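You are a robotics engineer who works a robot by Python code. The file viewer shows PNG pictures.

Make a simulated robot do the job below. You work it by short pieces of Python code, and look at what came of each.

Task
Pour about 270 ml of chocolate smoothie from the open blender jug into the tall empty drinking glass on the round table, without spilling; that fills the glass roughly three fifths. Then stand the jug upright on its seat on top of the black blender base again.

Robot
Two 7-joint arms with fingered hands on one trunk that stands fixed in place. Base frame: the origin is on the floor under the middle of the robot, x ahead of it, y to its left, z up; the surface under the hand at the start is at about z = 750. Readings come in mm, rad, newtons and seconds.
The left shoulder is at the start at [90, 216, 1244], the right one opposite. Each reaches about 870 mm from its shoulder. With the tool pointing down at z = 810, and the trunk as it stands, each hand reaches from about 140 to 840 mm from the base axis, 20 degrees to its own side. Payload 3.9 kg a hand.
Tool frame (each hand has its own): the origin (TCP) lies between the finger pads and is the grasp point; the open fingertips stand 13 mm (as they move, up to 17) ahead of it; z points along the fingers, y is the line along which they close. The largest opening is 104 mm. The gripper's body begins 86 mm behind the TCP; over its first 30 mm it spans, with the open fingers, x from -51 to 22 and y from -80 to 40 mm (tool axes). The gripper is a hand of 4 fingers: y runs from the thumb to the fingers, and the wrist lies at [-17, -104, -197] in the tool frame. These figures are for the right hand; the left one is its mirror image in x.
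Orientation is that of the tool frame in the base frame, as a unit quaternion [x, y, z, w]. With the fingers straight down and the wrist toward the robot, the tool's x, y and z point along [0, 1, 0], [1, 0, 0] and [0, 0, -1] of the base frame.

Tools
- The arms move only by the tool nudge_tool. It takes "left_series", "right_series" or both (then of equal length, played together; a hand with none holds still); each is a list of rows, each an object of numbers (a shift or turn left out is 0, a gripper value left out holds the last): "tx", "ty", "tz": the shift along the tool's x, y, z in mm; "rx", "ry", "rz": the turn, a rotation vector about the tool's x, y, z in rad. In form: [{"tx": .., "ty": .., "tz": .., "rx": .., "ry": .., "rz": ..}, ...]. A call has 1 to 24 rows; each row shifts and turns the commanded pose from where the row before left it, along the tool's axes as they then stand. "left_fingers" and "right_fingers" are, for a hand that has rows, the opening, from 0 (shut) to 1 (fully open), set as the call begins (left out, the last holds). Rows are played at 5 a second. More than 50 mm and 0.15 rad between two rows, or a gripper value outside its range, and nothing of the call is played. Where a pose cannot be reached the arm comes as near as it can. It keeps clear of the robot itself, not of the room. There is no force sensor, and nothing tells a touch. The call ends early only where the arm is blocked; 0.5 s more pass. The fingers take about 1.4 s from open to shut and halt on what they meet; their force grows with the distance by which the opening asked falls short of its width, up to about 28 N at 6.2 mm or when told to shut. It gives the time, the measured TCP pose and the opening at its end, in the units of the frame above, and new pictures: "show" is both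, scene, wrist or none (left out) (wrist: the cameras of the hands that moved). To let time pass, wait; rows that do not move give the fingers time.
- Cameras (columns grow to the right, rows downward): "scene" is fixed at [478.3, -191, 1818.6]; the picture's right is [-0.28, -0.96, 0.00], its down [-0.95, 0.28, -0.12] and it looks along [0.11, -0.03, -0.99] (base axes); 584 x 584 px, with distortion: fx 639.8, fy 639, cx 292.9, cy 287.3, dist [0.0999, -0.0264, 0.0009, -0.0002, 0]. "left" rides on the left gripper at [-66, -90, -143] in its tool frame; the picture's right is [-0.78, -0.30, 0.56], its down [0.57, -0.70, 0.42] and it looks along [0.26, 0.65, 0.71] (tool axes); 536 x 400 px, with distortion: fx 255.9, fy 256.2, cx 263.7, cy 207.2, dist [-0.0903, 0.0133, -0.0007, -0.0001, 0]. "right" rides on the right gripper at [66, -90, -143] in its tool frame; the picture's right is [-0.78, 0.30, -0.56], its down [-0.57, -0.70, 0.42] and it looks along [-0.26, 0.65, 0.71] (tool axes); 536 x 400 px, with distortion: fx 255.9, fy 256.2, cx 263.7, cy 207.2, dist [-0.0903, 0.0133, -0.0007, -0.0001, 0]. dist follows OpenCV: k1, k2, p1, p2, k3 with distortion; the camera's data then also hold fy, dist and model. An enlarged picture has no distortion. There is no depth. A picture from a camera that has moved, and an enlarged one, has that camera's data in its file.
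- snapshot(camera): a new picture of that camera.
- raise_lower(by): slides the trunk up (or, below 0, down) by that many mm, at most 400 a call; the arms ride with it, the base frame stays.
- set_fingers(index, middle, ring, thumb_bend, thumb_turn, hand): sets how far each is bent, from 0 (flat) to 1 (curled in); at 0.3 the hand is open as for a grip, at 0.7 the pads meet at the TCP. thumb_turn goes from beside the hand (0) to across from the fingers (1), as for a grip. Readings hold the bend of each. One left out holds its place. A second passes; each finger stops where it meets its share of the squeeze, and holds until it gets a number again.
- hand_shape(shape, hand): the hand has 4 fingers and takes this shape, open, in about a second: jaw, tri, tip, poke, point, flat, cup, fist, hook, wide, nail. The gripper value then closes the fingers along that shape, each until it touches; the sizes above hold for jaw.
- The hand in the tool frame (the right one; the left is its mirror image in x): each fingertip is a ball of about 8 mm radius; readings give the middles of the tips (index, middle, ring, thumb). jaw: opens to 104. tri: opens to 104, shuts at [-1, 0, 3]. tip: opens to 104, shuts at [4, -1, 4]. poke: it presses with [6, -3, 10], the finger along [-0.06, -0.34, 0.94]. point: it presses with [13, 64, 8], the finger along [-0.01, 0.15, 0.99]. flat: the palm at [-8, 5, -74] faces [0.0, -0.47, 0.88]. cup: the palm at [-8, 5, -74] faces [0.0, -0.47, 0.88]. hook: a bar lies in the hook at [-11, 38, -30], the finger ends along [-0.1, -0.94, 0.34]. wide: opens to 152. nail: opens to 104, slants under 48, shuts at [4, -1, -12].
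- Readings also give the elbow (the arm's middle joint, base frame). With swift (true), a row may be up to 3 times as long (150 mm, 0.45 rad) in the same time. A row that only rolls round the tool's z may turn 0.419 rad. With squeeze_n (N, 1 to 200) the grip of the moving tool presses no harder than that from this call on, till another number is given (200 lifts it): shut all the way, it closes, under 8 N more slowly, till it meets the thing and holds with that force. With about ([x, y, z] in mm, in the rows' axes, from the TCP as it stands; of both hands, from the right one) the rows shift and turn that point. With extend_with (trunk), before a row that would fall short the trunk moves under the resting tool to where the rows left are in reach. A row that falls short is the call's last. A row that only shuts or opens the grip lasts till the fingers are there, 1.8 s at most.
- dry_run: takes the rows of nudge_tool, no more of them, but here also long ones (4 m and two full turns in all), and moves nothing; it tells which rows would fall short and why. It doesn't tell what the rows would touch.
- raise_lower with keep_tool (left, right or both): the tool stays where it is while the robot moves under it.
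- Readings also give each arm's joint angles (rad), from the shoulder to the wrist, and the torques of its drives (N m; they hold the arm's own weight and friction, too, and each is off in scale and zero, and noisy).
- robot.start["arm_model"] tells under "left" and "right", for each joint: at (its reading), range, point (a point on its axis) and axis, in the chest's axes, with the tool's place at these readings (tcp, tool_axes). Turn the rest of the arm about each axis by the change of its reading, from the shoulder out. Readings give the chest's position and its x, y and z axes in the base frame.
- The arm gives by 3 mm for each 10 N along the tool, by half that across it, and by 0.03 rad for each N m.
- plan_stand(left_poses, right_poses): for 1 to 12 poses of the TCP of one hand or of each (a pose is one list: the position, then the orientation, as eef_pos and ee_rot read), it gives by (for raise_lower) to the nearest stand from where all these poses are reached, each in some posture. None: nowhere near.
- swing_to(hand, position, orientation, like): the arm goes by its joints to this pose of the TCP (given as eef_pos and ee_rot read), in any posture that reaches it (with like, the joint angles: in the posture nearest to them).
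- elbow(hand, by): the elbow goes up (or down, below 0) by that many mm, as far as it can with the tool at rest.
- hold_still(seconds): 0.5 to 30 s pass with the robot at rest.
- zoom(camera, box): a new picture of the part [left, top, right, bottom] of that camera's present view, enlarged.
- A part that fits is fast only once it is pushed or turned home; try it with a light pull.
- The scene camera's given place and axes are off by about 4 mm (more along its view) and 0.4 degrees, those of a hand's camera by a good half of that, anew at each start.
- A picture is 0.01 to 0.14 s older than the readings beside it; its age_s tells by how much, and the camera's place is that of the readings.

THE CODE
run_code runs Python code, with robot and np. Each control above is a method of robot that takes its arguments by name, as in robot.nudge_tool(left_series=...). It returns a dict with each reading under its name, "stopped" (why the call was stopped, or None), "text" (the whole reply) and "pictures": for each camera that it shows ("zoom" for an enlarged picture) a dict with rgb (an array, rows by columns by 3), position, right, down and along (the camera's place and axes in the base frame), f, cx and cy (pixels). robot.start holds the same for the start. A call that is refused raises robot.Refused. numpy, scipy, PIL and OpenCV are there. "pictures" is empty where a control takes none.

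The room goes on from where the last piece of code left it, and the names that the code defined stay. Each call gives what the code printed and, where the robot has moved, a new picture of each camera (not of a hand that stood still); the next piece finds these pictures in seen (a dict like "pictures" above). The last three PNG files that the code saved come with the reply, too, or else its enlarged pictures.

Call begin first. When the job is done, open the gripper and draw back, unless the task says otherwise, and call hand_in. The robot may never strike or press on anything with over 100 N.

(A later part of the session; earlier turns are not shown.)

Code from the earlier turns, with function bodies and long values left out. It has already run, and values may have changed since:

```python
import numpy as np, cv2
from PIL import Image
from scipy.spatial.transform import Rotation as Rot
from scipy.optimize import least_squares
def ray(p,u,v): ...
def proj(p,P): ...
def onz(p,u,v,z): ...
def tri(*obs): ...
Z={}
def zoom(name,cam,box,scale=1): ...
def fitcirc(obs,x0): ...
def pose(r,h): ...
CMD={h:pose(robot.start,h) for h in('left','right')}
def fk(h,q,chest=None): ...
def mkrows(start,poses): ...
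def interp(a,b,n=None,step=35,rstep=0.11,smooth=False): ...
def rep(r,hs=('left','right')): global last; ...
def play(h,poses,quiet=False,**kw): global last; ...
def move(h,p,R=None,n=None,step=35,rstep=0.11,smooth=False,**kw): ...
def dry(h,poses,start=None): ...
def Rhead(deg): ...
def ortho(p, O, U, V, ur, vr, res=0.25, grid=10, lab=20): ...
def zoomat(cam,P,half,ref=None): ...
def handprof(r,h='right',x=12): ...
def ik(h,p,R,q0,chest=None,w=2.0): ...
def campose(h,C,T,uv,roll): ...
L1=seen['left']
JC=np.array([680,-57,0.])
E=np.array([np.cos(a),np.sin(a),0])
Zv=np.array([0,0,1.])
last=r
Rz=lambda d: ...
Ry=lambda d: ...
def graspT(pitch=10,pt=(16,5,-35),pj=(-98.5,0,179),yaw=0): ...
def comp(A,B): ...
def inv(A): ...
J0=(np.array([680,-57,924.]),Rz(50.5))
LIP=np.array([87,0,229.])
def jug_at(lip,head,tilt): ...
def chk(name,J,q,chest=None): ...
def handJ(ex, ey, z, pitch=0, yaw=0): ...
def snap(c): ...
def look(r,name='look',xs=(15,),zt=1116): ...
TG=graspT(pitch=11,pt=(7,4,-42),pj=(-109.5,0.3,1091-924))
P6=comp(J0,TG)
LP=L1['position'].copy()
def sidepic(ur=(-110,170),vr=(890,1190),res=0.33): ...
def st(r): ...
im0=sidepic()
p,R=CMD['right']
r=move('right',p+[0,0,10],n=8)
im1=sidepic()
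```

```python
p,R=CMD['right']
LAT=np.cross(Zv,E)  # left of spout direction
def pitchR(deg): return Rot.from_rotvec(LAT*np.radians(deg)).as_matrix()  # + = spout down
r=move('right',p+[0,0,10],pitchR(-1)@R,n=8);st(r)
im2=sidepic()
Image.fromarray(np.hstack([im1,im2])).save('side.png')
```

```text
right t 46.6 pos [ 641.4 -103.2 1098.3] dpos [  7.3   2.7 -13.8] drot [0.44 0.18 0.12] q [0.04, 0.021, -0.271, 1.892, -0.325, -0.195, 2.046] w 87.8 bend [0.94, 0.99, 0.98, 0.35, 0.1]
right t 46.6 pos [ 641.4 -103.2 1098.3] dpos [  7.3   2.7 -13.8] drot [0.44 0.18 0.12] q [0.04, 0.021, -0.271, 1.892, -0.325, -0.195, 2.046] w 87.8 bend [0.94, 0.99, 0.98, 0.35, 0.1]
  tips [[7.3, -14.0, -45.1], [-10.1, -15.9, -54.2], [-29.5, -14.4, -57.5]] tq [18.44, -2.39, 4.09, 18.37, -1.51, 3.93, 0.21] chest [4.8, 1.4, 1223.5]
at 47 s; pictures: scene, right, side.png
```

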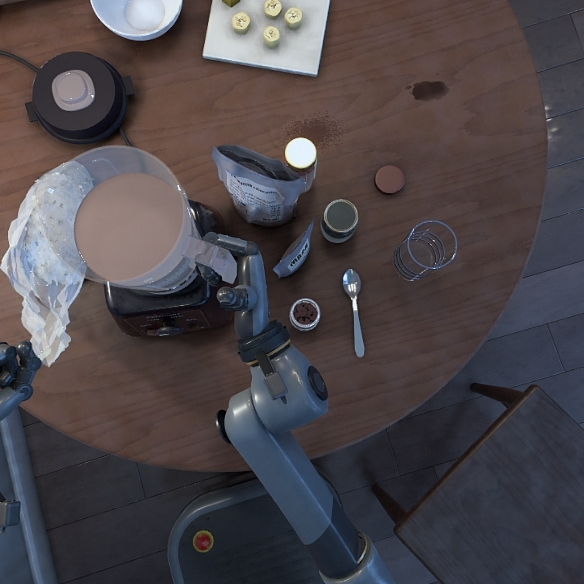

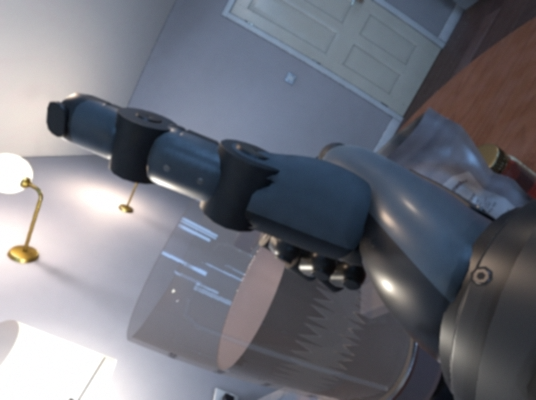

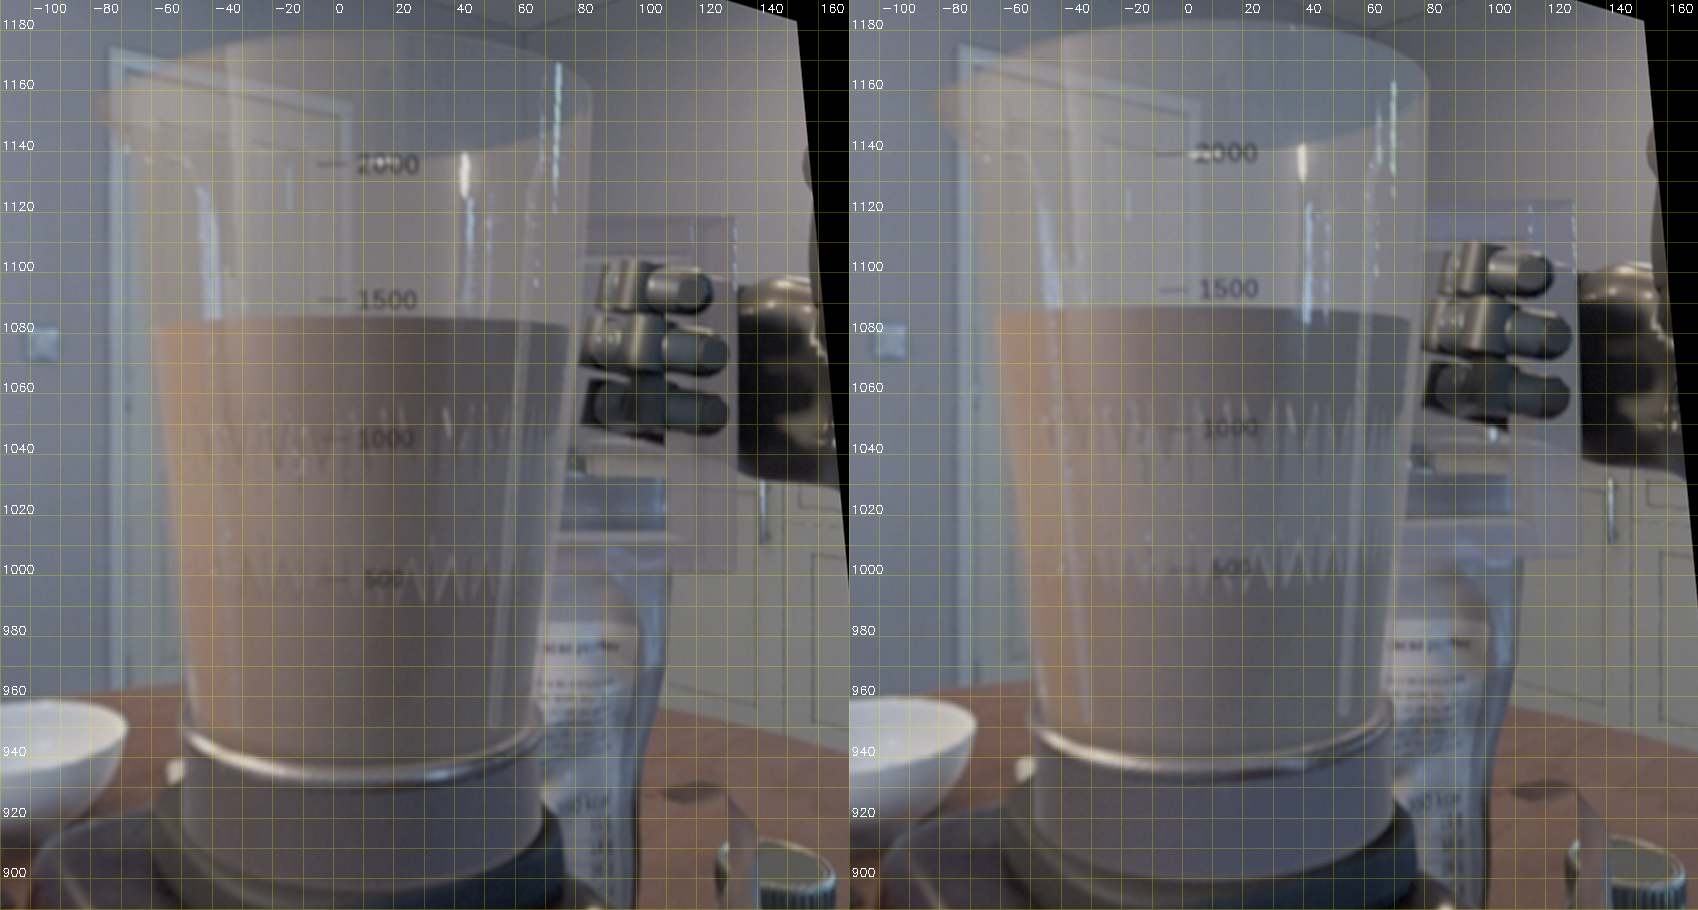

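```python
p,R=CMD['right']
r=move('right',p+[0,0,15],pitchR(-1)@R,n=8);st(r)
im3=sidepic(vr=(900,1210));ra=snap('right')
r=robot.hold_still(seconds=5);st(r)
im4=sidepic(vr=(900,1210));rb=snap('right')
Image.fromarray(np.hstack([im3,im4])).save('side.png')
```

```text
right t 48.6 pos [ 641.8 -101.8 1112.1] dpos [  7.7   4.1 -15. ] drot [0.64 0.29 0.04] q [0.052, 0.012, -0.269, 1.908, -0.319, -0.209, 2.047] w 88.6 bend [0.93, 0.98, 0.98, 0.35, 0.1]
right t 48.6 pos [ 641.8 -101.8 1112.1] dpos [  7.7   4.1 -15. ] drot [0.64 0.29 0.04] q [0.052, 0.012, -0.269, 1.908, -0.319, -0.209, 2.047] w 88.6 bend [0.93, 0.98, 0.98, 0.35, 0.1]
  tips [[7.3, -14.0, -45.1], [-10.1, -15.9, -54.2], [-29.7, -12.8, -59.9]] tq [20.51, -2.51, 4.43, 20.13, -1.58, 4.47, 0.4] chest [5.6, 0.9, 1222.6]
right t 53.8 pos [ 642.1 -102.3 1112. ] dpos [  8.    3.6 -15.1] drot [0.61 0.35 0.08] q [0.054, 0.012, -0.269, 1.908, -0.318, -0.209, 2.047] w 88.6 bend [0.93, 0.98, 0.98, 0.35, 0.1]
  tips [[7.3, -14.0, -45.1], [-10.1, -15.9, -54.2], [-29.7, -12.8, -59.9]] tq [20.08, -3.17, 4.57, 20.61, -1.7, 4.41, 0.33] chest [5.5, 0.8, 1222.6]
at 54 s; pictures: scene, right, side.png
```

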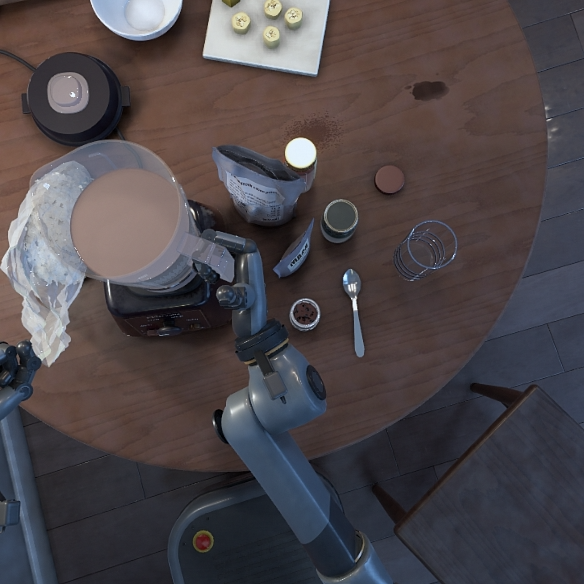

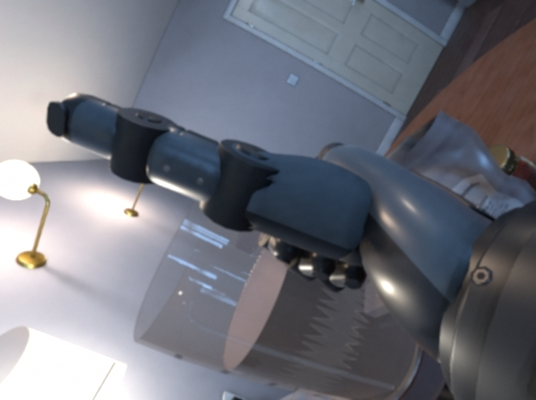

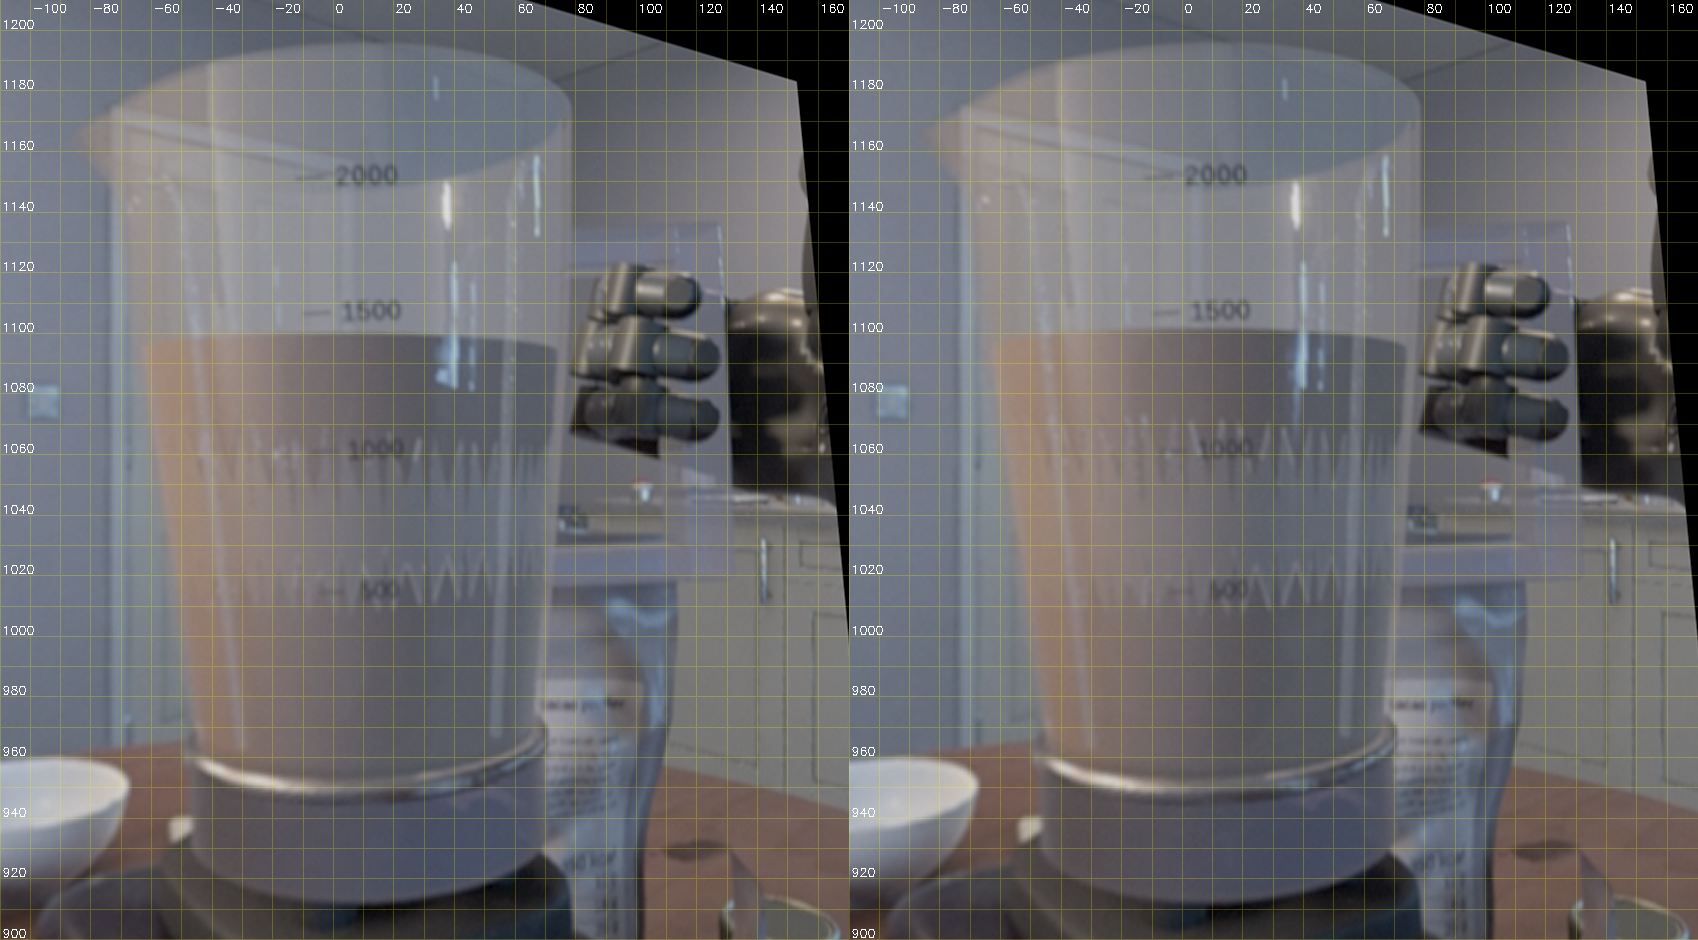

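```python
p,R=CMD['right']
r=move('right',p+[0,0,40],pitchR(-3)@R,n=12,smooth=True);st(r)
print(r['chest axes'],r['left_eef_pos'])
Z['l3']=snap('left')
zoom('l_seat2','left',[310,215,470,335],1.6)
z=robot.zoom(camera='left',box=[270,0,536,300])['pictures']['zoom'];Z['l3z']=z
Image.fromarray(ortho(z,JC,-E,Zv,(-110,170),(900,1250),0.33)).save('side.png')
zoom('s_jug3','scene',[30,100,260,330],1.6)
```

```text
right t 57.3 pos [ 634.3 -107.  1167.2] dpos [ 0.2 -1.1  0.1] drot [-0.35  0.03 -0.18] q [0.11, 0.058, -0.276, 1.993, -0.34, -0.309, 2.124] w 86.9 bend [0.96, 1.0, 1.0, 0.35, 0.1]
right t 57.3 pos [ 634.3 -107.  1167.2] dpos [ 0.2 -1.1  0.1] drot [-0.35  0.03 -0.18] q [0.11, 0.058, -0.276, 1.993, -0.34, -0.309, 2.124] w 86.9 bend [0.96, 1.0, 1.0, 0.35, 0.1]
  tips [[7.6, -17.0, -49.4], [-10.6, -17.1, -58.2], [-29.7, -11.9, -60.5]] tq [23.35, -6.36, 1.62, 17.83, -0.62, 4.45, 1.13] chest [3.5, -1.5, 1222.7]
[[1.0, 0.0, -0.0029], [0.0, 1.0, 0.0002], [0.0029, -0.0002, 1.0]] [588.3, 110.7, 998.1]
at 57 s; pictures: scene, right, l_seat2.png, side.png, s_jug3.png
```

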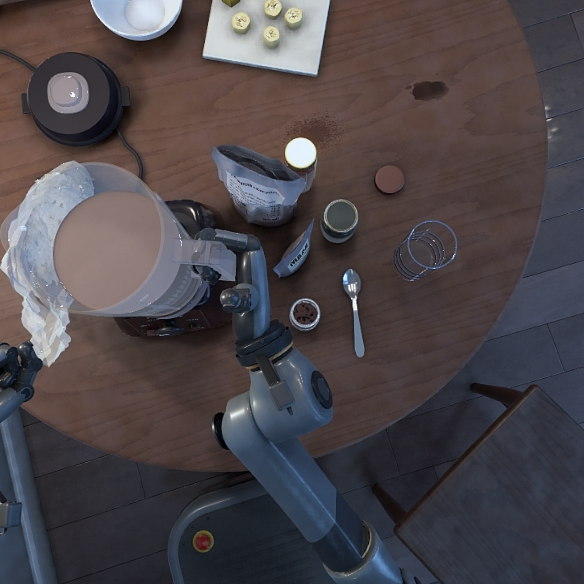

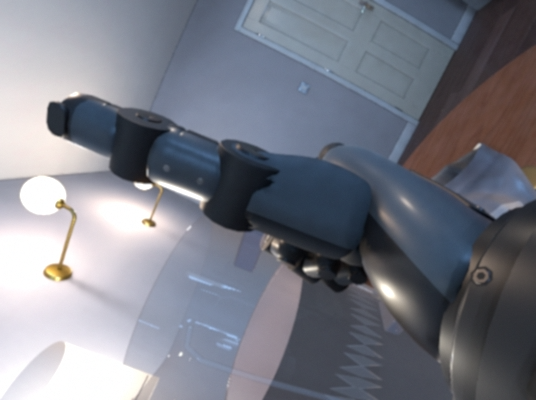

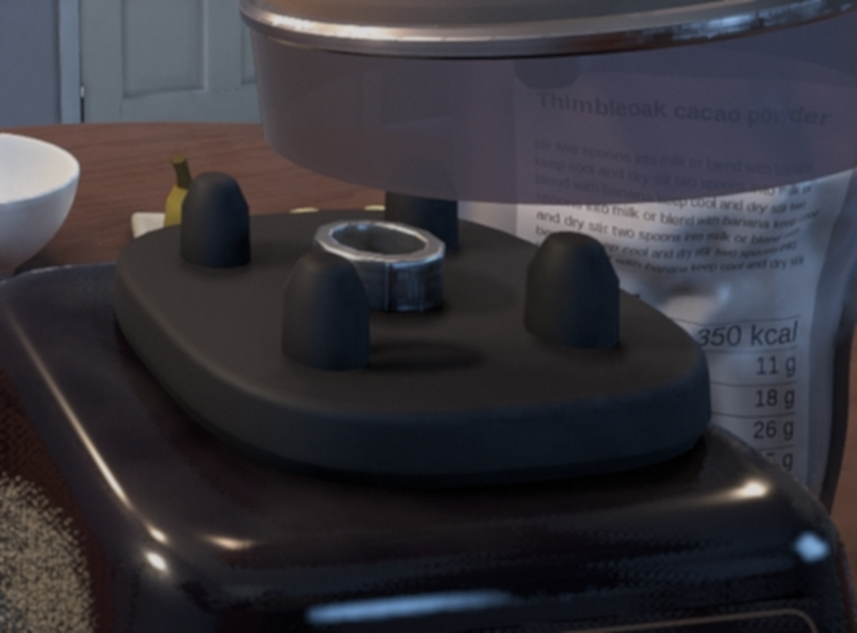

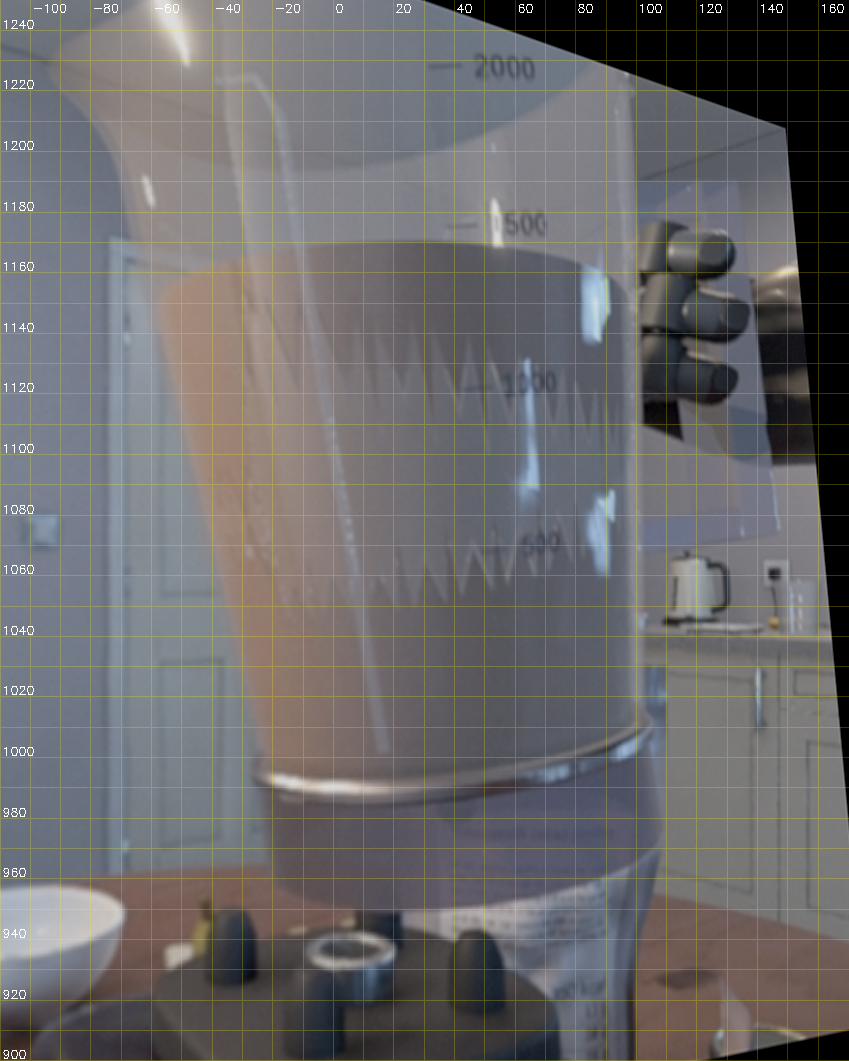

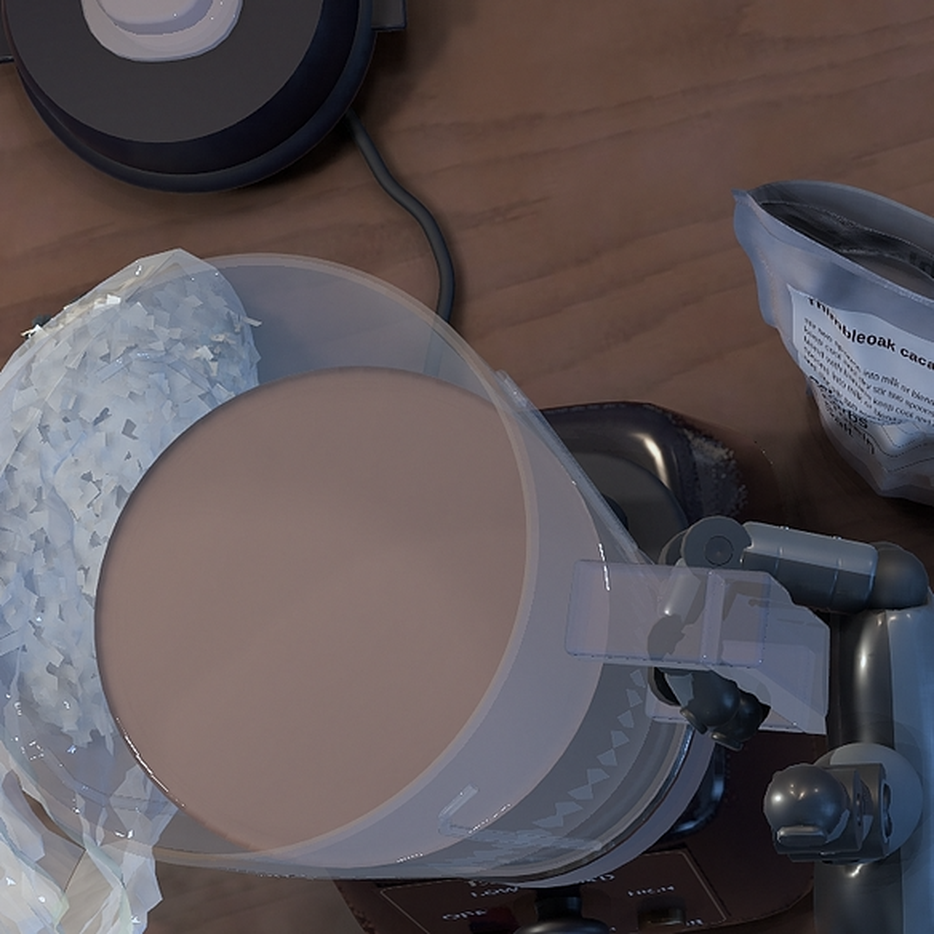

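```python
def gp(r):
    p,R=pose(r,'right')
    z=robot.zoom(camera='scene',box=[165,215,275,325])['pictures']['zoom']
    return ortho(z,p+R[:,0]*15,R[:,1],R[:,2],(-70,60),(-100,20),0.2),z
a,za=gp(last);ra=robot.zoom(camera='right',box=[100,170,440,400])['pictures']['zoom']
r=robot.hold_still(seconds=2);st(r)
b,zb=gp(r);rb=robot.zoom(camera='right',box=[100,170,440,400])['pictures']['zoom']
Image.fromarray(np.hstack([a,b])).save('grip.png')
d=np.abs(za['rgb'].astype(int)-zb['rgb']).sum(2);print(d.mean(),np.percentile(d,99))
Image.fromarray(np.hstack([ra['rgb'],rb['rgb'],np.clip(128+3*(ra['rgb'].astype(int)-rb['rgb']),0,255).astype(np.uint8)])).save('rr.png')
zoom('l_grip','left',[436,40,536,200],1.6)
```

```text
right t 59.3 pos [ 635.9 -105.8 1169.1] dpos [1.8 0.1 2. ] drot [-0.23  0.37 -0.24] q [0.112, 0.054, -0.276, 1.991, -0.34, -0.314, 2.126] w 86.8 bend [0.96, 1.0, 1.0, 0.35, 0.1]
  tips [[7.6, -17.0, -49.4], [-11.2, -16.7, -59.0], [-30.3, -10.9, -61.3]] tq [22.33, -6.9, 1.74, 17.6, -0.79, 4.45, 1.13] chest [3.8, -1.5, 1222.7]
22.973757975229873 207.0
at 59 s; pictures: scene, grip.png, rr.png, l_grip.png
```

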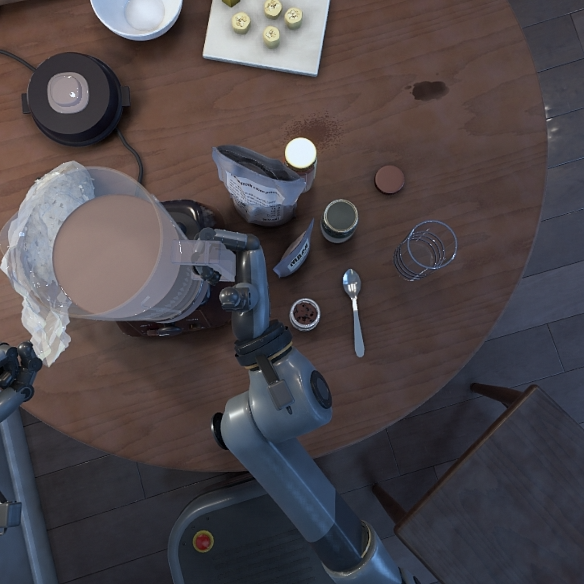

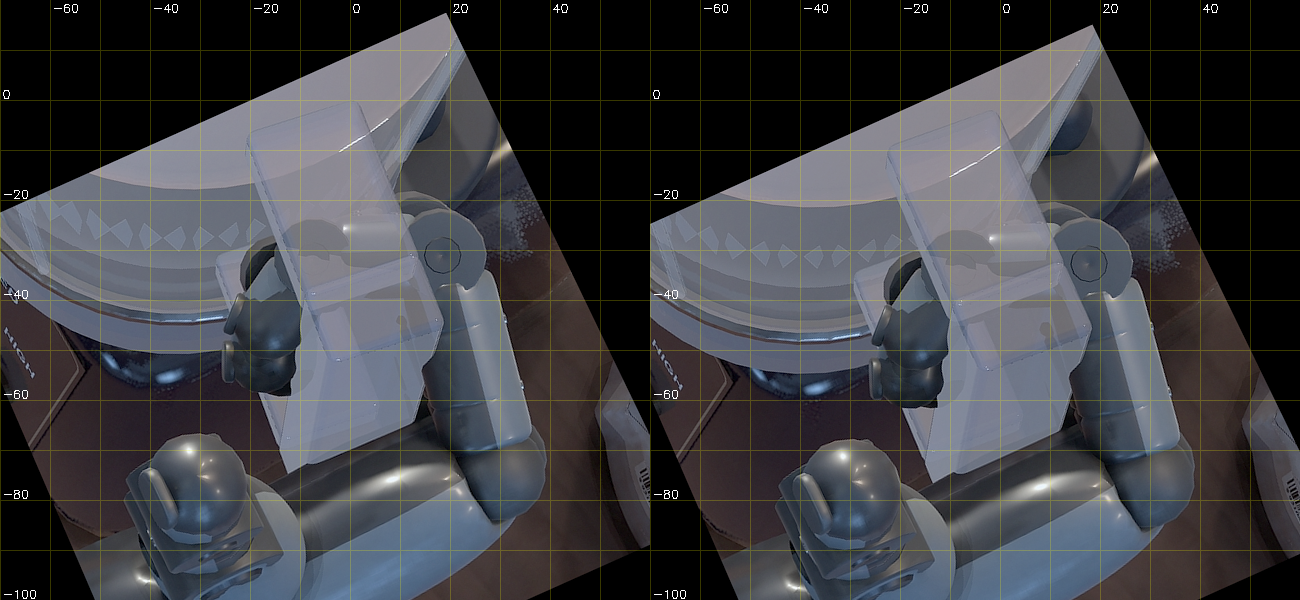

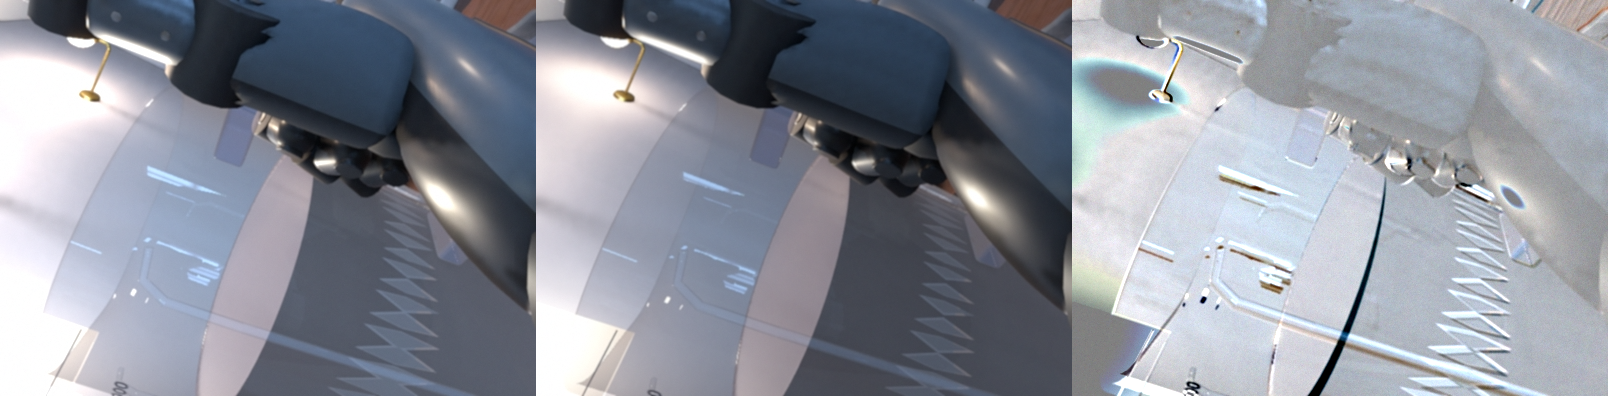

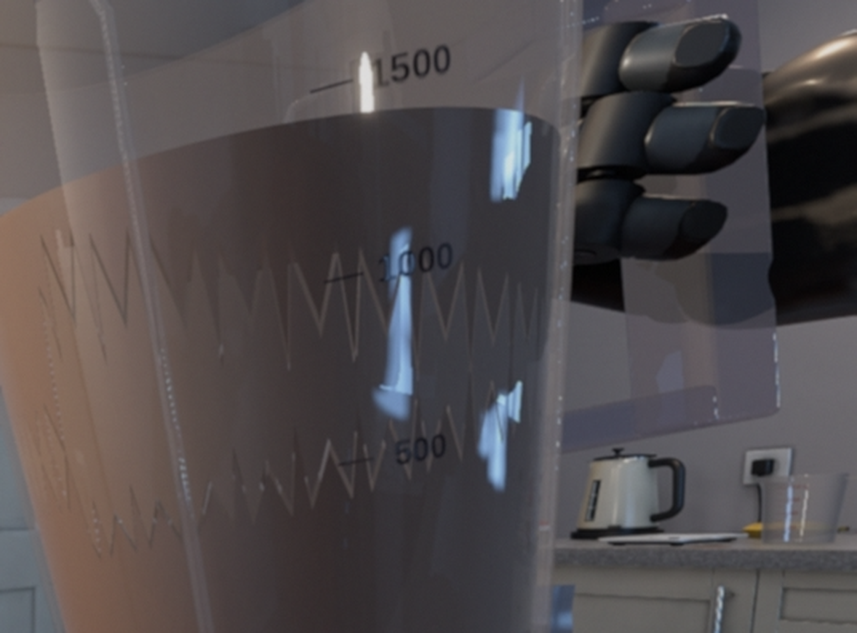

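```python
def rz(): return robot.zoom(camera='right',box=[100,170,440,400])['pictures']['zoom']
def diffim(a,b): return np.hstack([b['rgb'],np.clip(128+3*(a['rgb'].astype(int)-b['rgb']),0,255).astype(np.uint8)])
r=robot.hold_still(seconds=2);st(r);rc=rz()
r=robot.hold_still(seconds=3);st(r);rd=rz()
Image.fromarray(np.vstack([diffim(rb,rc),diffim(rc,rd)])).save('rr.png')
```

```text
right t 61.3 pos [ 635.8 -105.7 1169.2] dpos [1.7 0.2 2.1] drot [-0.16  0.22 -0.25] q [0.112, 0.054, -0.276, 1.991, -0.34, -0.312, 2.126] w 86.8 bend [0.96, 1.0, 1.0, 0.35, 0.1]
  tips [[7.6, -17.0, -49.4], [-11.2, -16.7, -59.0], [-30.3, -10.9, -61.3]] tq [22.07, -6.06, 1.47, 17.66, -0.74, 4.35, 1.2] chest [3.7, -1.5, 1222.7]
right t 64.3 pos [ 635.8 -105.7 1169.2] dpos [1.7 0.2 2.1] drot [-0.16  0.22 -0.25] q [0.112, 0.054, -0.276, 1.991, -0.34, -0.312, 2.126] w 86.8 bend [0.96, 1.0, 1.0, 0.35, 0.1]
  tips [[7.6, -17.0, -49.4], [-11.2, -16.7, -59.0], [-30.3, -10.9, -61.3]] tq [22.17, -5.69, 1.6, 17.64, -0.67, 4.36, 1.08] chest [3.7, -1.5, 1222.7]
at 64 s; pictures: scene, rr.png
```

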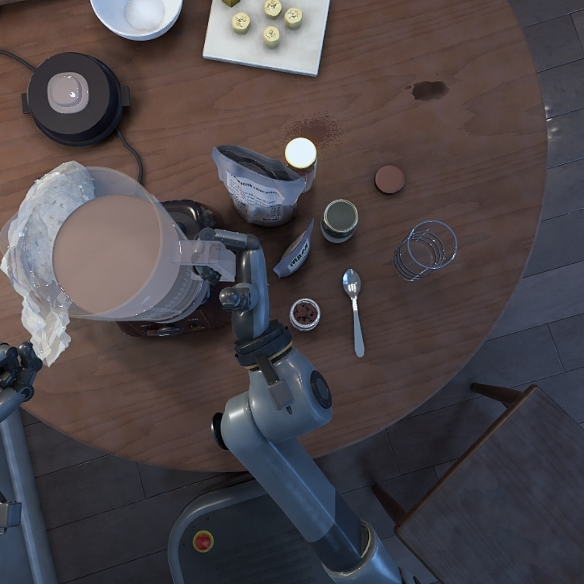

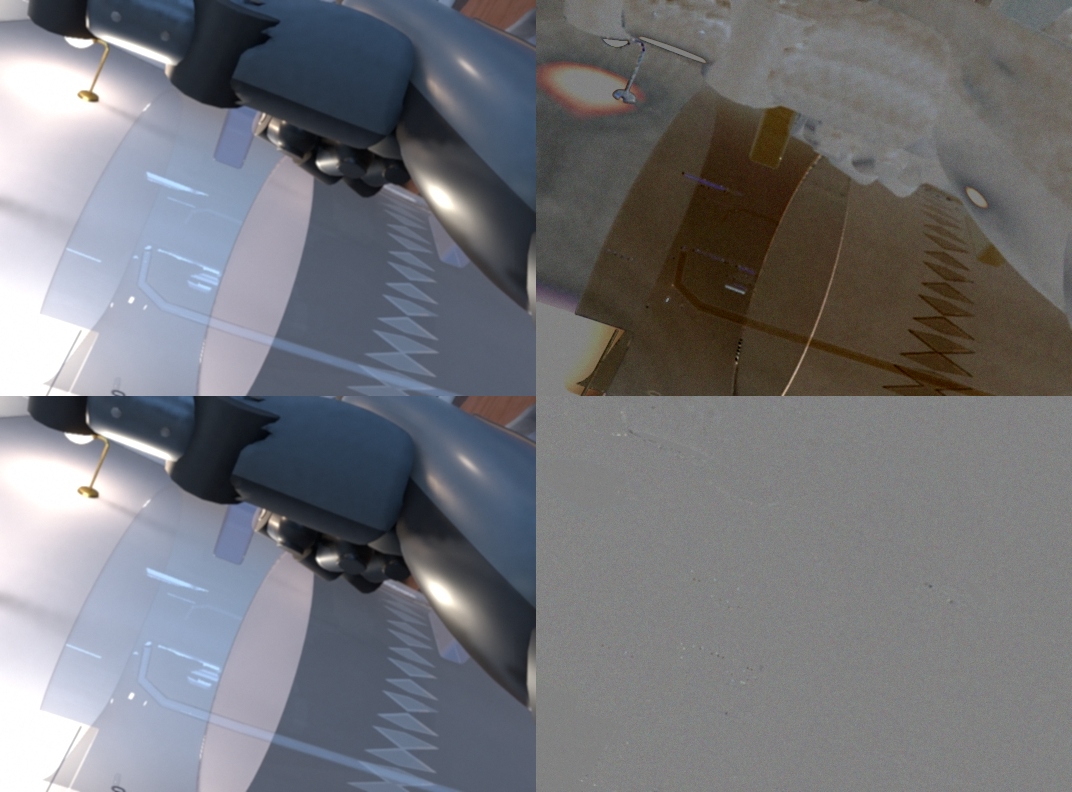

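```python
JM=dict(H=229.,Rr=75.5,Rc=58.,Hc=30.,Rb=57.,lip=87.,ho=121.,hi=106.,hw=12.,ht=192.,hb=78.)
def circ(r,z,a0=0,a1=360,n=91):
    a=np.radians(np.linspace(a0,a1,n));return np.stack([r*np.cos(a),r*np.sin(a),np.full(n,z)],1)
def jugcurves(J,campos,m=None):
    m=m or JM;c={}
    a=np.radians(np.linspace(-180,180,181));rr=m['Rr']+(m['lip']-m['Rr'])*np.exp(-(a/0.26)**2)
    c['rim']=np.stack([rr*np.cos(a),rr*np.sin(a),np.full(len(a),m['H'])],1)
    c['bot']=circ(m['Rc'],0);c['ring']=circ(m['Rc']+1,m['Hc'])
    cj=J[1].T@(np.array(campos)-J[0]);d=np.hypot(*cj[:2]);a0=np.arctan2(cj[1],cj[0])
    k=(m['Rr']-m['Rb'])/(m['H']-m['Hc']);rc=m['Rb']+k*(cj[2]-m['Hc'])
    if abs(rc)<d:
        for nm,s in(('silA',1),('silB',-1)):
            a=a0+s*np.arccos(rc/d)
            z=np.linspace(m['Hc'],m['H'],20);r_=m['Rb']+k*(z-m['Hc']);c[nm]=np.stack([r_*np.cos(a),r_*np.sin(a),z],1)
    for nm,s in(('hL',1),('hR',-1)):
        y=s*m['hw']
        c[nm]=np.array([[-70,y,m['ht']],[-m['ho'],y,m['ht']],[-m['ho'],y,m['hb']],[-62,y,m['hb']]])
        c[nm+'i']=np.array([[-m['hi'],y,m['ht']],[-m['hi'],y,m['hb']]])
    c['hT']=np.array([[-m['ho'],-m['hw'],m['ht']],[-m['ho'],m['hw'],m['ht']]]);c['hB']=c['hT']-[0,0,m['ht']-m['hb']]
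    return {k:v@J[1].T+J[0] for k,v in c.items()}
def overlay(p,J,scale=1.6,extra=None,gamma=0.75):
    im=cv2.resize(p['rgb'],None,fx=scale,fy=scale,interpolation=cv2.INTER_CUBIC)
    im=np.clip(255*(im/255.)**gamma,0,255).astype(np.uint8)
    cs=list(jugcurves(J,p['position']).values()) if J is not None else []
    for v in cs+(extra or []):
        if len(v)<10: v=np.concatenate([np.linspace(v[i],v[i+1],15) for i in range(len(v)-1)])
        ok=(v-p['position'])@p['along']>10
        uv=(proj(p,v[ok])+.5)*scale-.5
        for u in uv:
            if np.all(np.abs(u)<5000): cv2.circle(im,(int(round(u[0])),int(round(u[1]))),1,(0,255,0),-1)
    return im
J00=(np.array([678.5,-59,924.]),Rz(50.5))
Image.fromarray(overlay(Z['l_side2'],J00)).save('a.png')
Image.fromarray(overlay(Z['s_jug_w'],J00)).save('b.png')
Image.fromarray(overlay(Z['r_jug'],J00)).save('c.png')
```

```text
at 64 s; pictures: a.png, b.png, c.png
```

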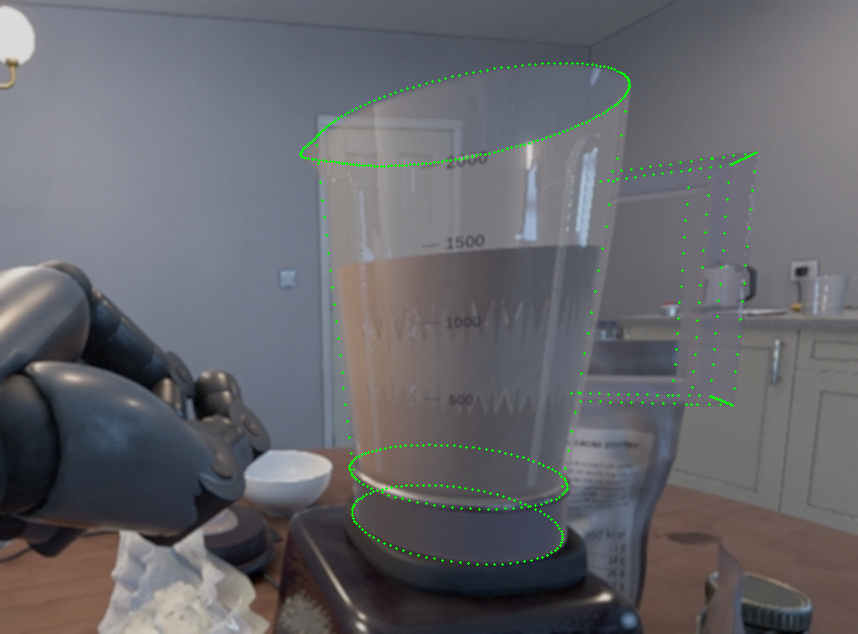

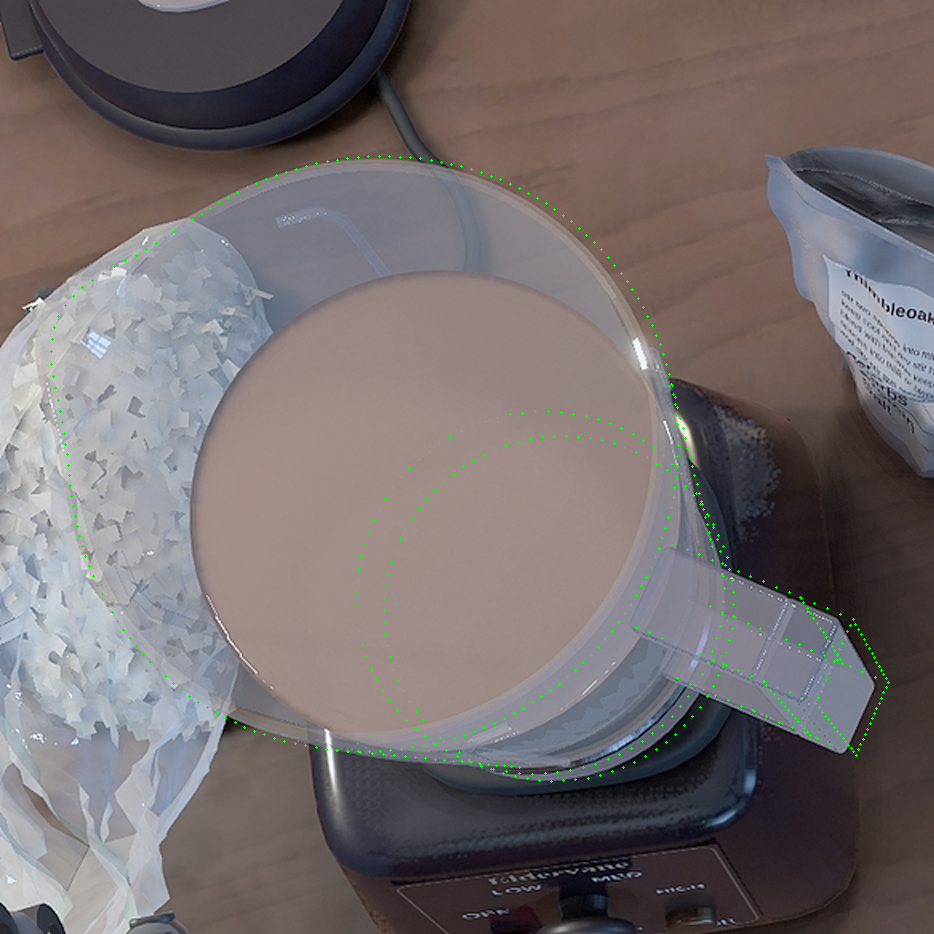

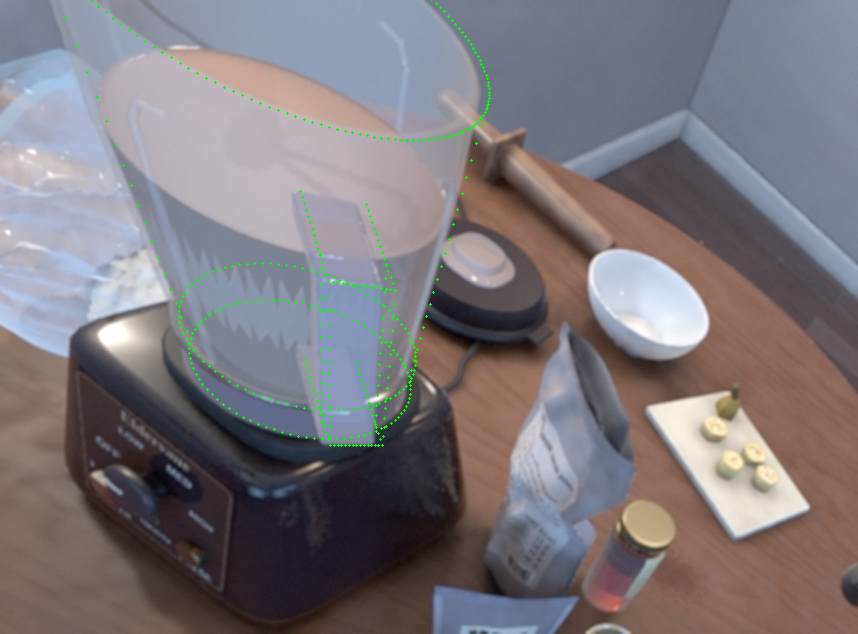

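```python
def show(p,name,scale=1.6,gamma=0.75):
    Image.fromarray(overlay(p,None,scale,gamma=gamma)).save(name+'.png')
def zz(name,cam,box,scale=1.6):
    Z[name]=robot.zoom(camera=cam,box=[int(b) for b in box])['pictures']['zoom'];show(Z[name],name,scale);return Z[name]
zz('s4','scene',[0,125,250,375]);zz('l4','left',[270,0,536,280]);zz('r4','right',[60,120,480,400])
R4=last
```

```text
at 64 s; pictures: s4.png, l4.png, r4.png
```

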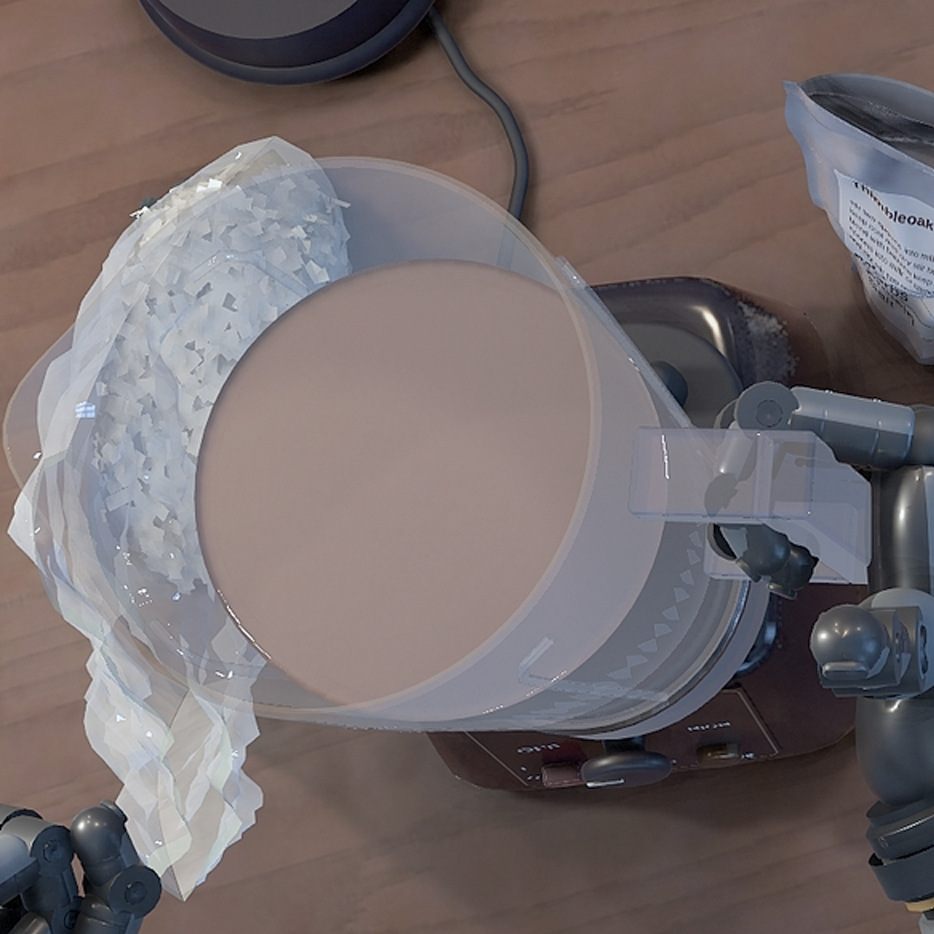

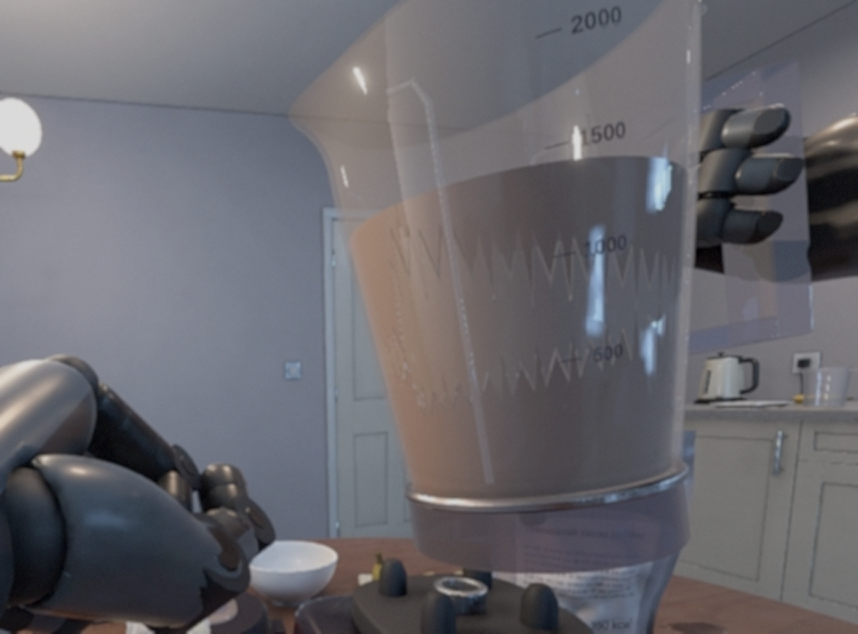

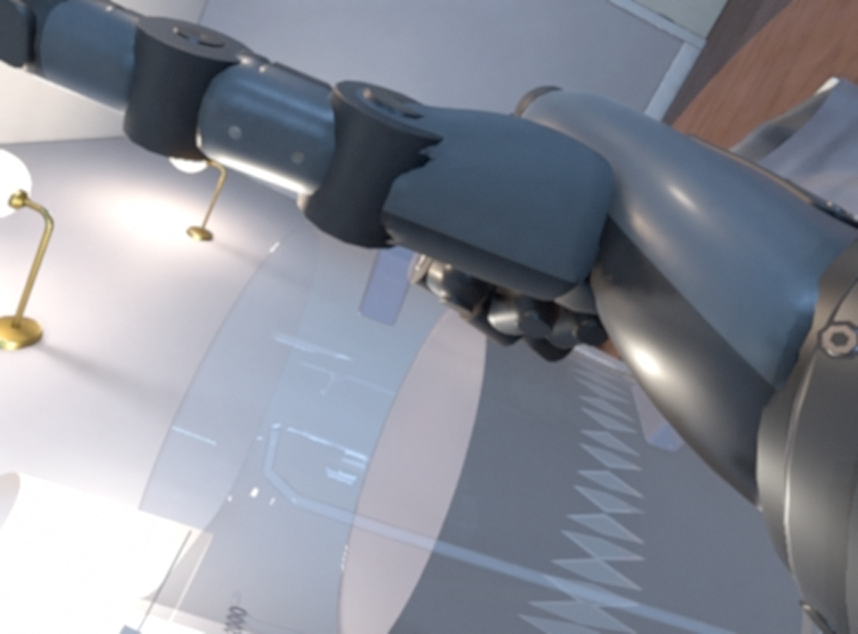

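```python
SOFF=np.array([-2.5,-3,0.])
def fixs(p):
    if abs(p['position'][2]-1818.6)<0.05 and abs(p['position'][0]-478.3)<0.05:
        p=dict(p);p['position']=np.array([478.3,-191,1818.6])+SOFF
    return p
def segdist(q,poly):
    a=poly[:-1];b=poly[1:];d=b-a;t=np.clip(((q-a)*d).sum(1)/np.maximum((d*d).sum(1),1e-9),0,1)
    c=a+d*t[:,None];D=np.linalg.norm(q-c,axis=1);i=D.argmin()
    return D[i]*np.sign(d[i,0]*(q-c[i])[1]-d[i,1]*(q-c[i])[0])
def jpts():
    m=JM;return dict(tL=[-m['ho'],m['hw'],m['ht']],tR=[-m['ho'],-m['hw'],m['ht']],bL=[-m['ho'],m['hw'],m['hb']],bR=[-m['ho'],-m['hw'],m['hb']],lip=[m['lip'],0,m['H']])
def fitjug(obs,Ji,scale=1.6,prior=0.02):
    def mk(x): return Ji[0]+x[:3],Rot.from_rotvec(x[3:]/200).as_matrix()@Ji[1]
    def res(x):
        J=mk(x);r=[]
        for p,d in obs:
            p=fixs(p);cs=jugcurves(J,p['position']);k=np.linalg.norm(J[0]+J[1][:,2]*120-p['position'])/p['f']
            for nm,pts in d.items():
                pts=(np.atleast_2d(np.array(pts,float))+.5)/scale-.5
                if nm in jpts(): r+=list(k*(proj(p,J[0]+J[1]@np.array(jpts()[nm]))[0]-pts[0]))
                elif nm=='sil':
                    for q in pts: r.append(k*min((segdist(q,proj(p,cs[n])) for n in('silA','silB')),key=abs))
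                else:
                    pl=proj(p,cs[nm]);r+=[k*segdist(q,pl) for q in pts]
        return np.r_[r,prior*x]
    s=least_squares(res,np.zeros(6),loss='soft_l1',f_scale=1.5,diff_step=None,x_scale=1.0)
    print('res',np.round(s.fun[:-6],1));J=mk(s.x);desc(J);return J
def desc(J):
    ex=J[1][:,0];ez=J[1][:,2];hd=np.degrees(np.arctan2(ex[1],ex[0]));e=np.array([np.cos(np.radians(hd)),np.sin(np.radians(hd)),0]);l=np.cross(Zv,e)
    print('jug bottom',J[0].round(1),'lip',(J[0]+J[1]@LIP).round(1),'head %.1f tilt %.1f roll(left+) %.1f'%(hd,np.degrees(np.arctan2(ez@e,ez[2])),np.degrees(np.arcsin(ez@l))))
Ji=(np.array([640,-60,965.]),Rz(73)@Ry(8))
obs=[(Z['s4'],dict(rim=[(350,156),(420,167),(500,205),(560,270),(595,350),(600,440),(575,540),(500,640),(400,700),(300,720),(230,708),(160,675),(30,375),(20,487)],lip=(3,430),tR=(815,433),tL=(811,517),bR=(872,482),bL=(868,584),bot=[(700,712),(745,660),(640,740)])),
(Z['l4'],dict(lip=(288,116),sil=[(702,50),(694,250),(686,400),(350,260),(380,370),(402,460)],ring=[(450,508),(520,513),(600,506),(660,491)],bot=[(450,566),(520,572),(600,570),(660,558)],tL=(798,60),bL=(812,333),rim=[(340,58),(390,10),(520,113),(600,70),(650,22)])),
(Z['r4'],dict(rim=[(280,240),(220,325),(180,400),(150,475)]))]
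J1=fitjug(obs,Ji)
T=pose(R4,'right');TJ=comp(inv(T),J1)   # jug in tool
print(TJ)
Image.fromarray(overlay(fixs(Z['s4']),J1)).save('a.png');Image.fromarray(overlay(Z['l4'],J1)).save('b.png');Image.fromarray(overlay(Z['r4'],J1)).save('c.png')
```

```text
res [-1.  -1.4 -1.  -1.  -0.5 -0.9 -0.5 -1.3 -1.9 -1.1 -1.4 -1.   2.   2.1
  2.9 -0.3  0.5 -2.3  0.  -0.9 11.   8.1 10.9 -0.2 -0.5 -1.7  0.2  0.7
 -2.6  3.8  2.6  0.6  0.7  1.5  0.7  0.3  2.9  3.3  1.8 -0.7 -2.6 -2.2
 -2.2 -1.1 -1.4  1.9 -2.3  2.9  4.  -1.9 -5.  -2.5 -3.1 -3.4 -3.5 -2.1]
jug bottom [627.3 -66.1 980.5] lip [ 671.9   43.9 1194.9] head 71.3 tilt 8.1 roll(left+) -1.8
(array([-188.43 ,  -31.656,  -27.072]), array([[-0.387,  0.125,  0.914],
       [-0.356, -0.934, -0.023],
       [ 0.851, -0.334,  0.406]]))
at 64 s; pictures: a.png, b.png, c.png
```

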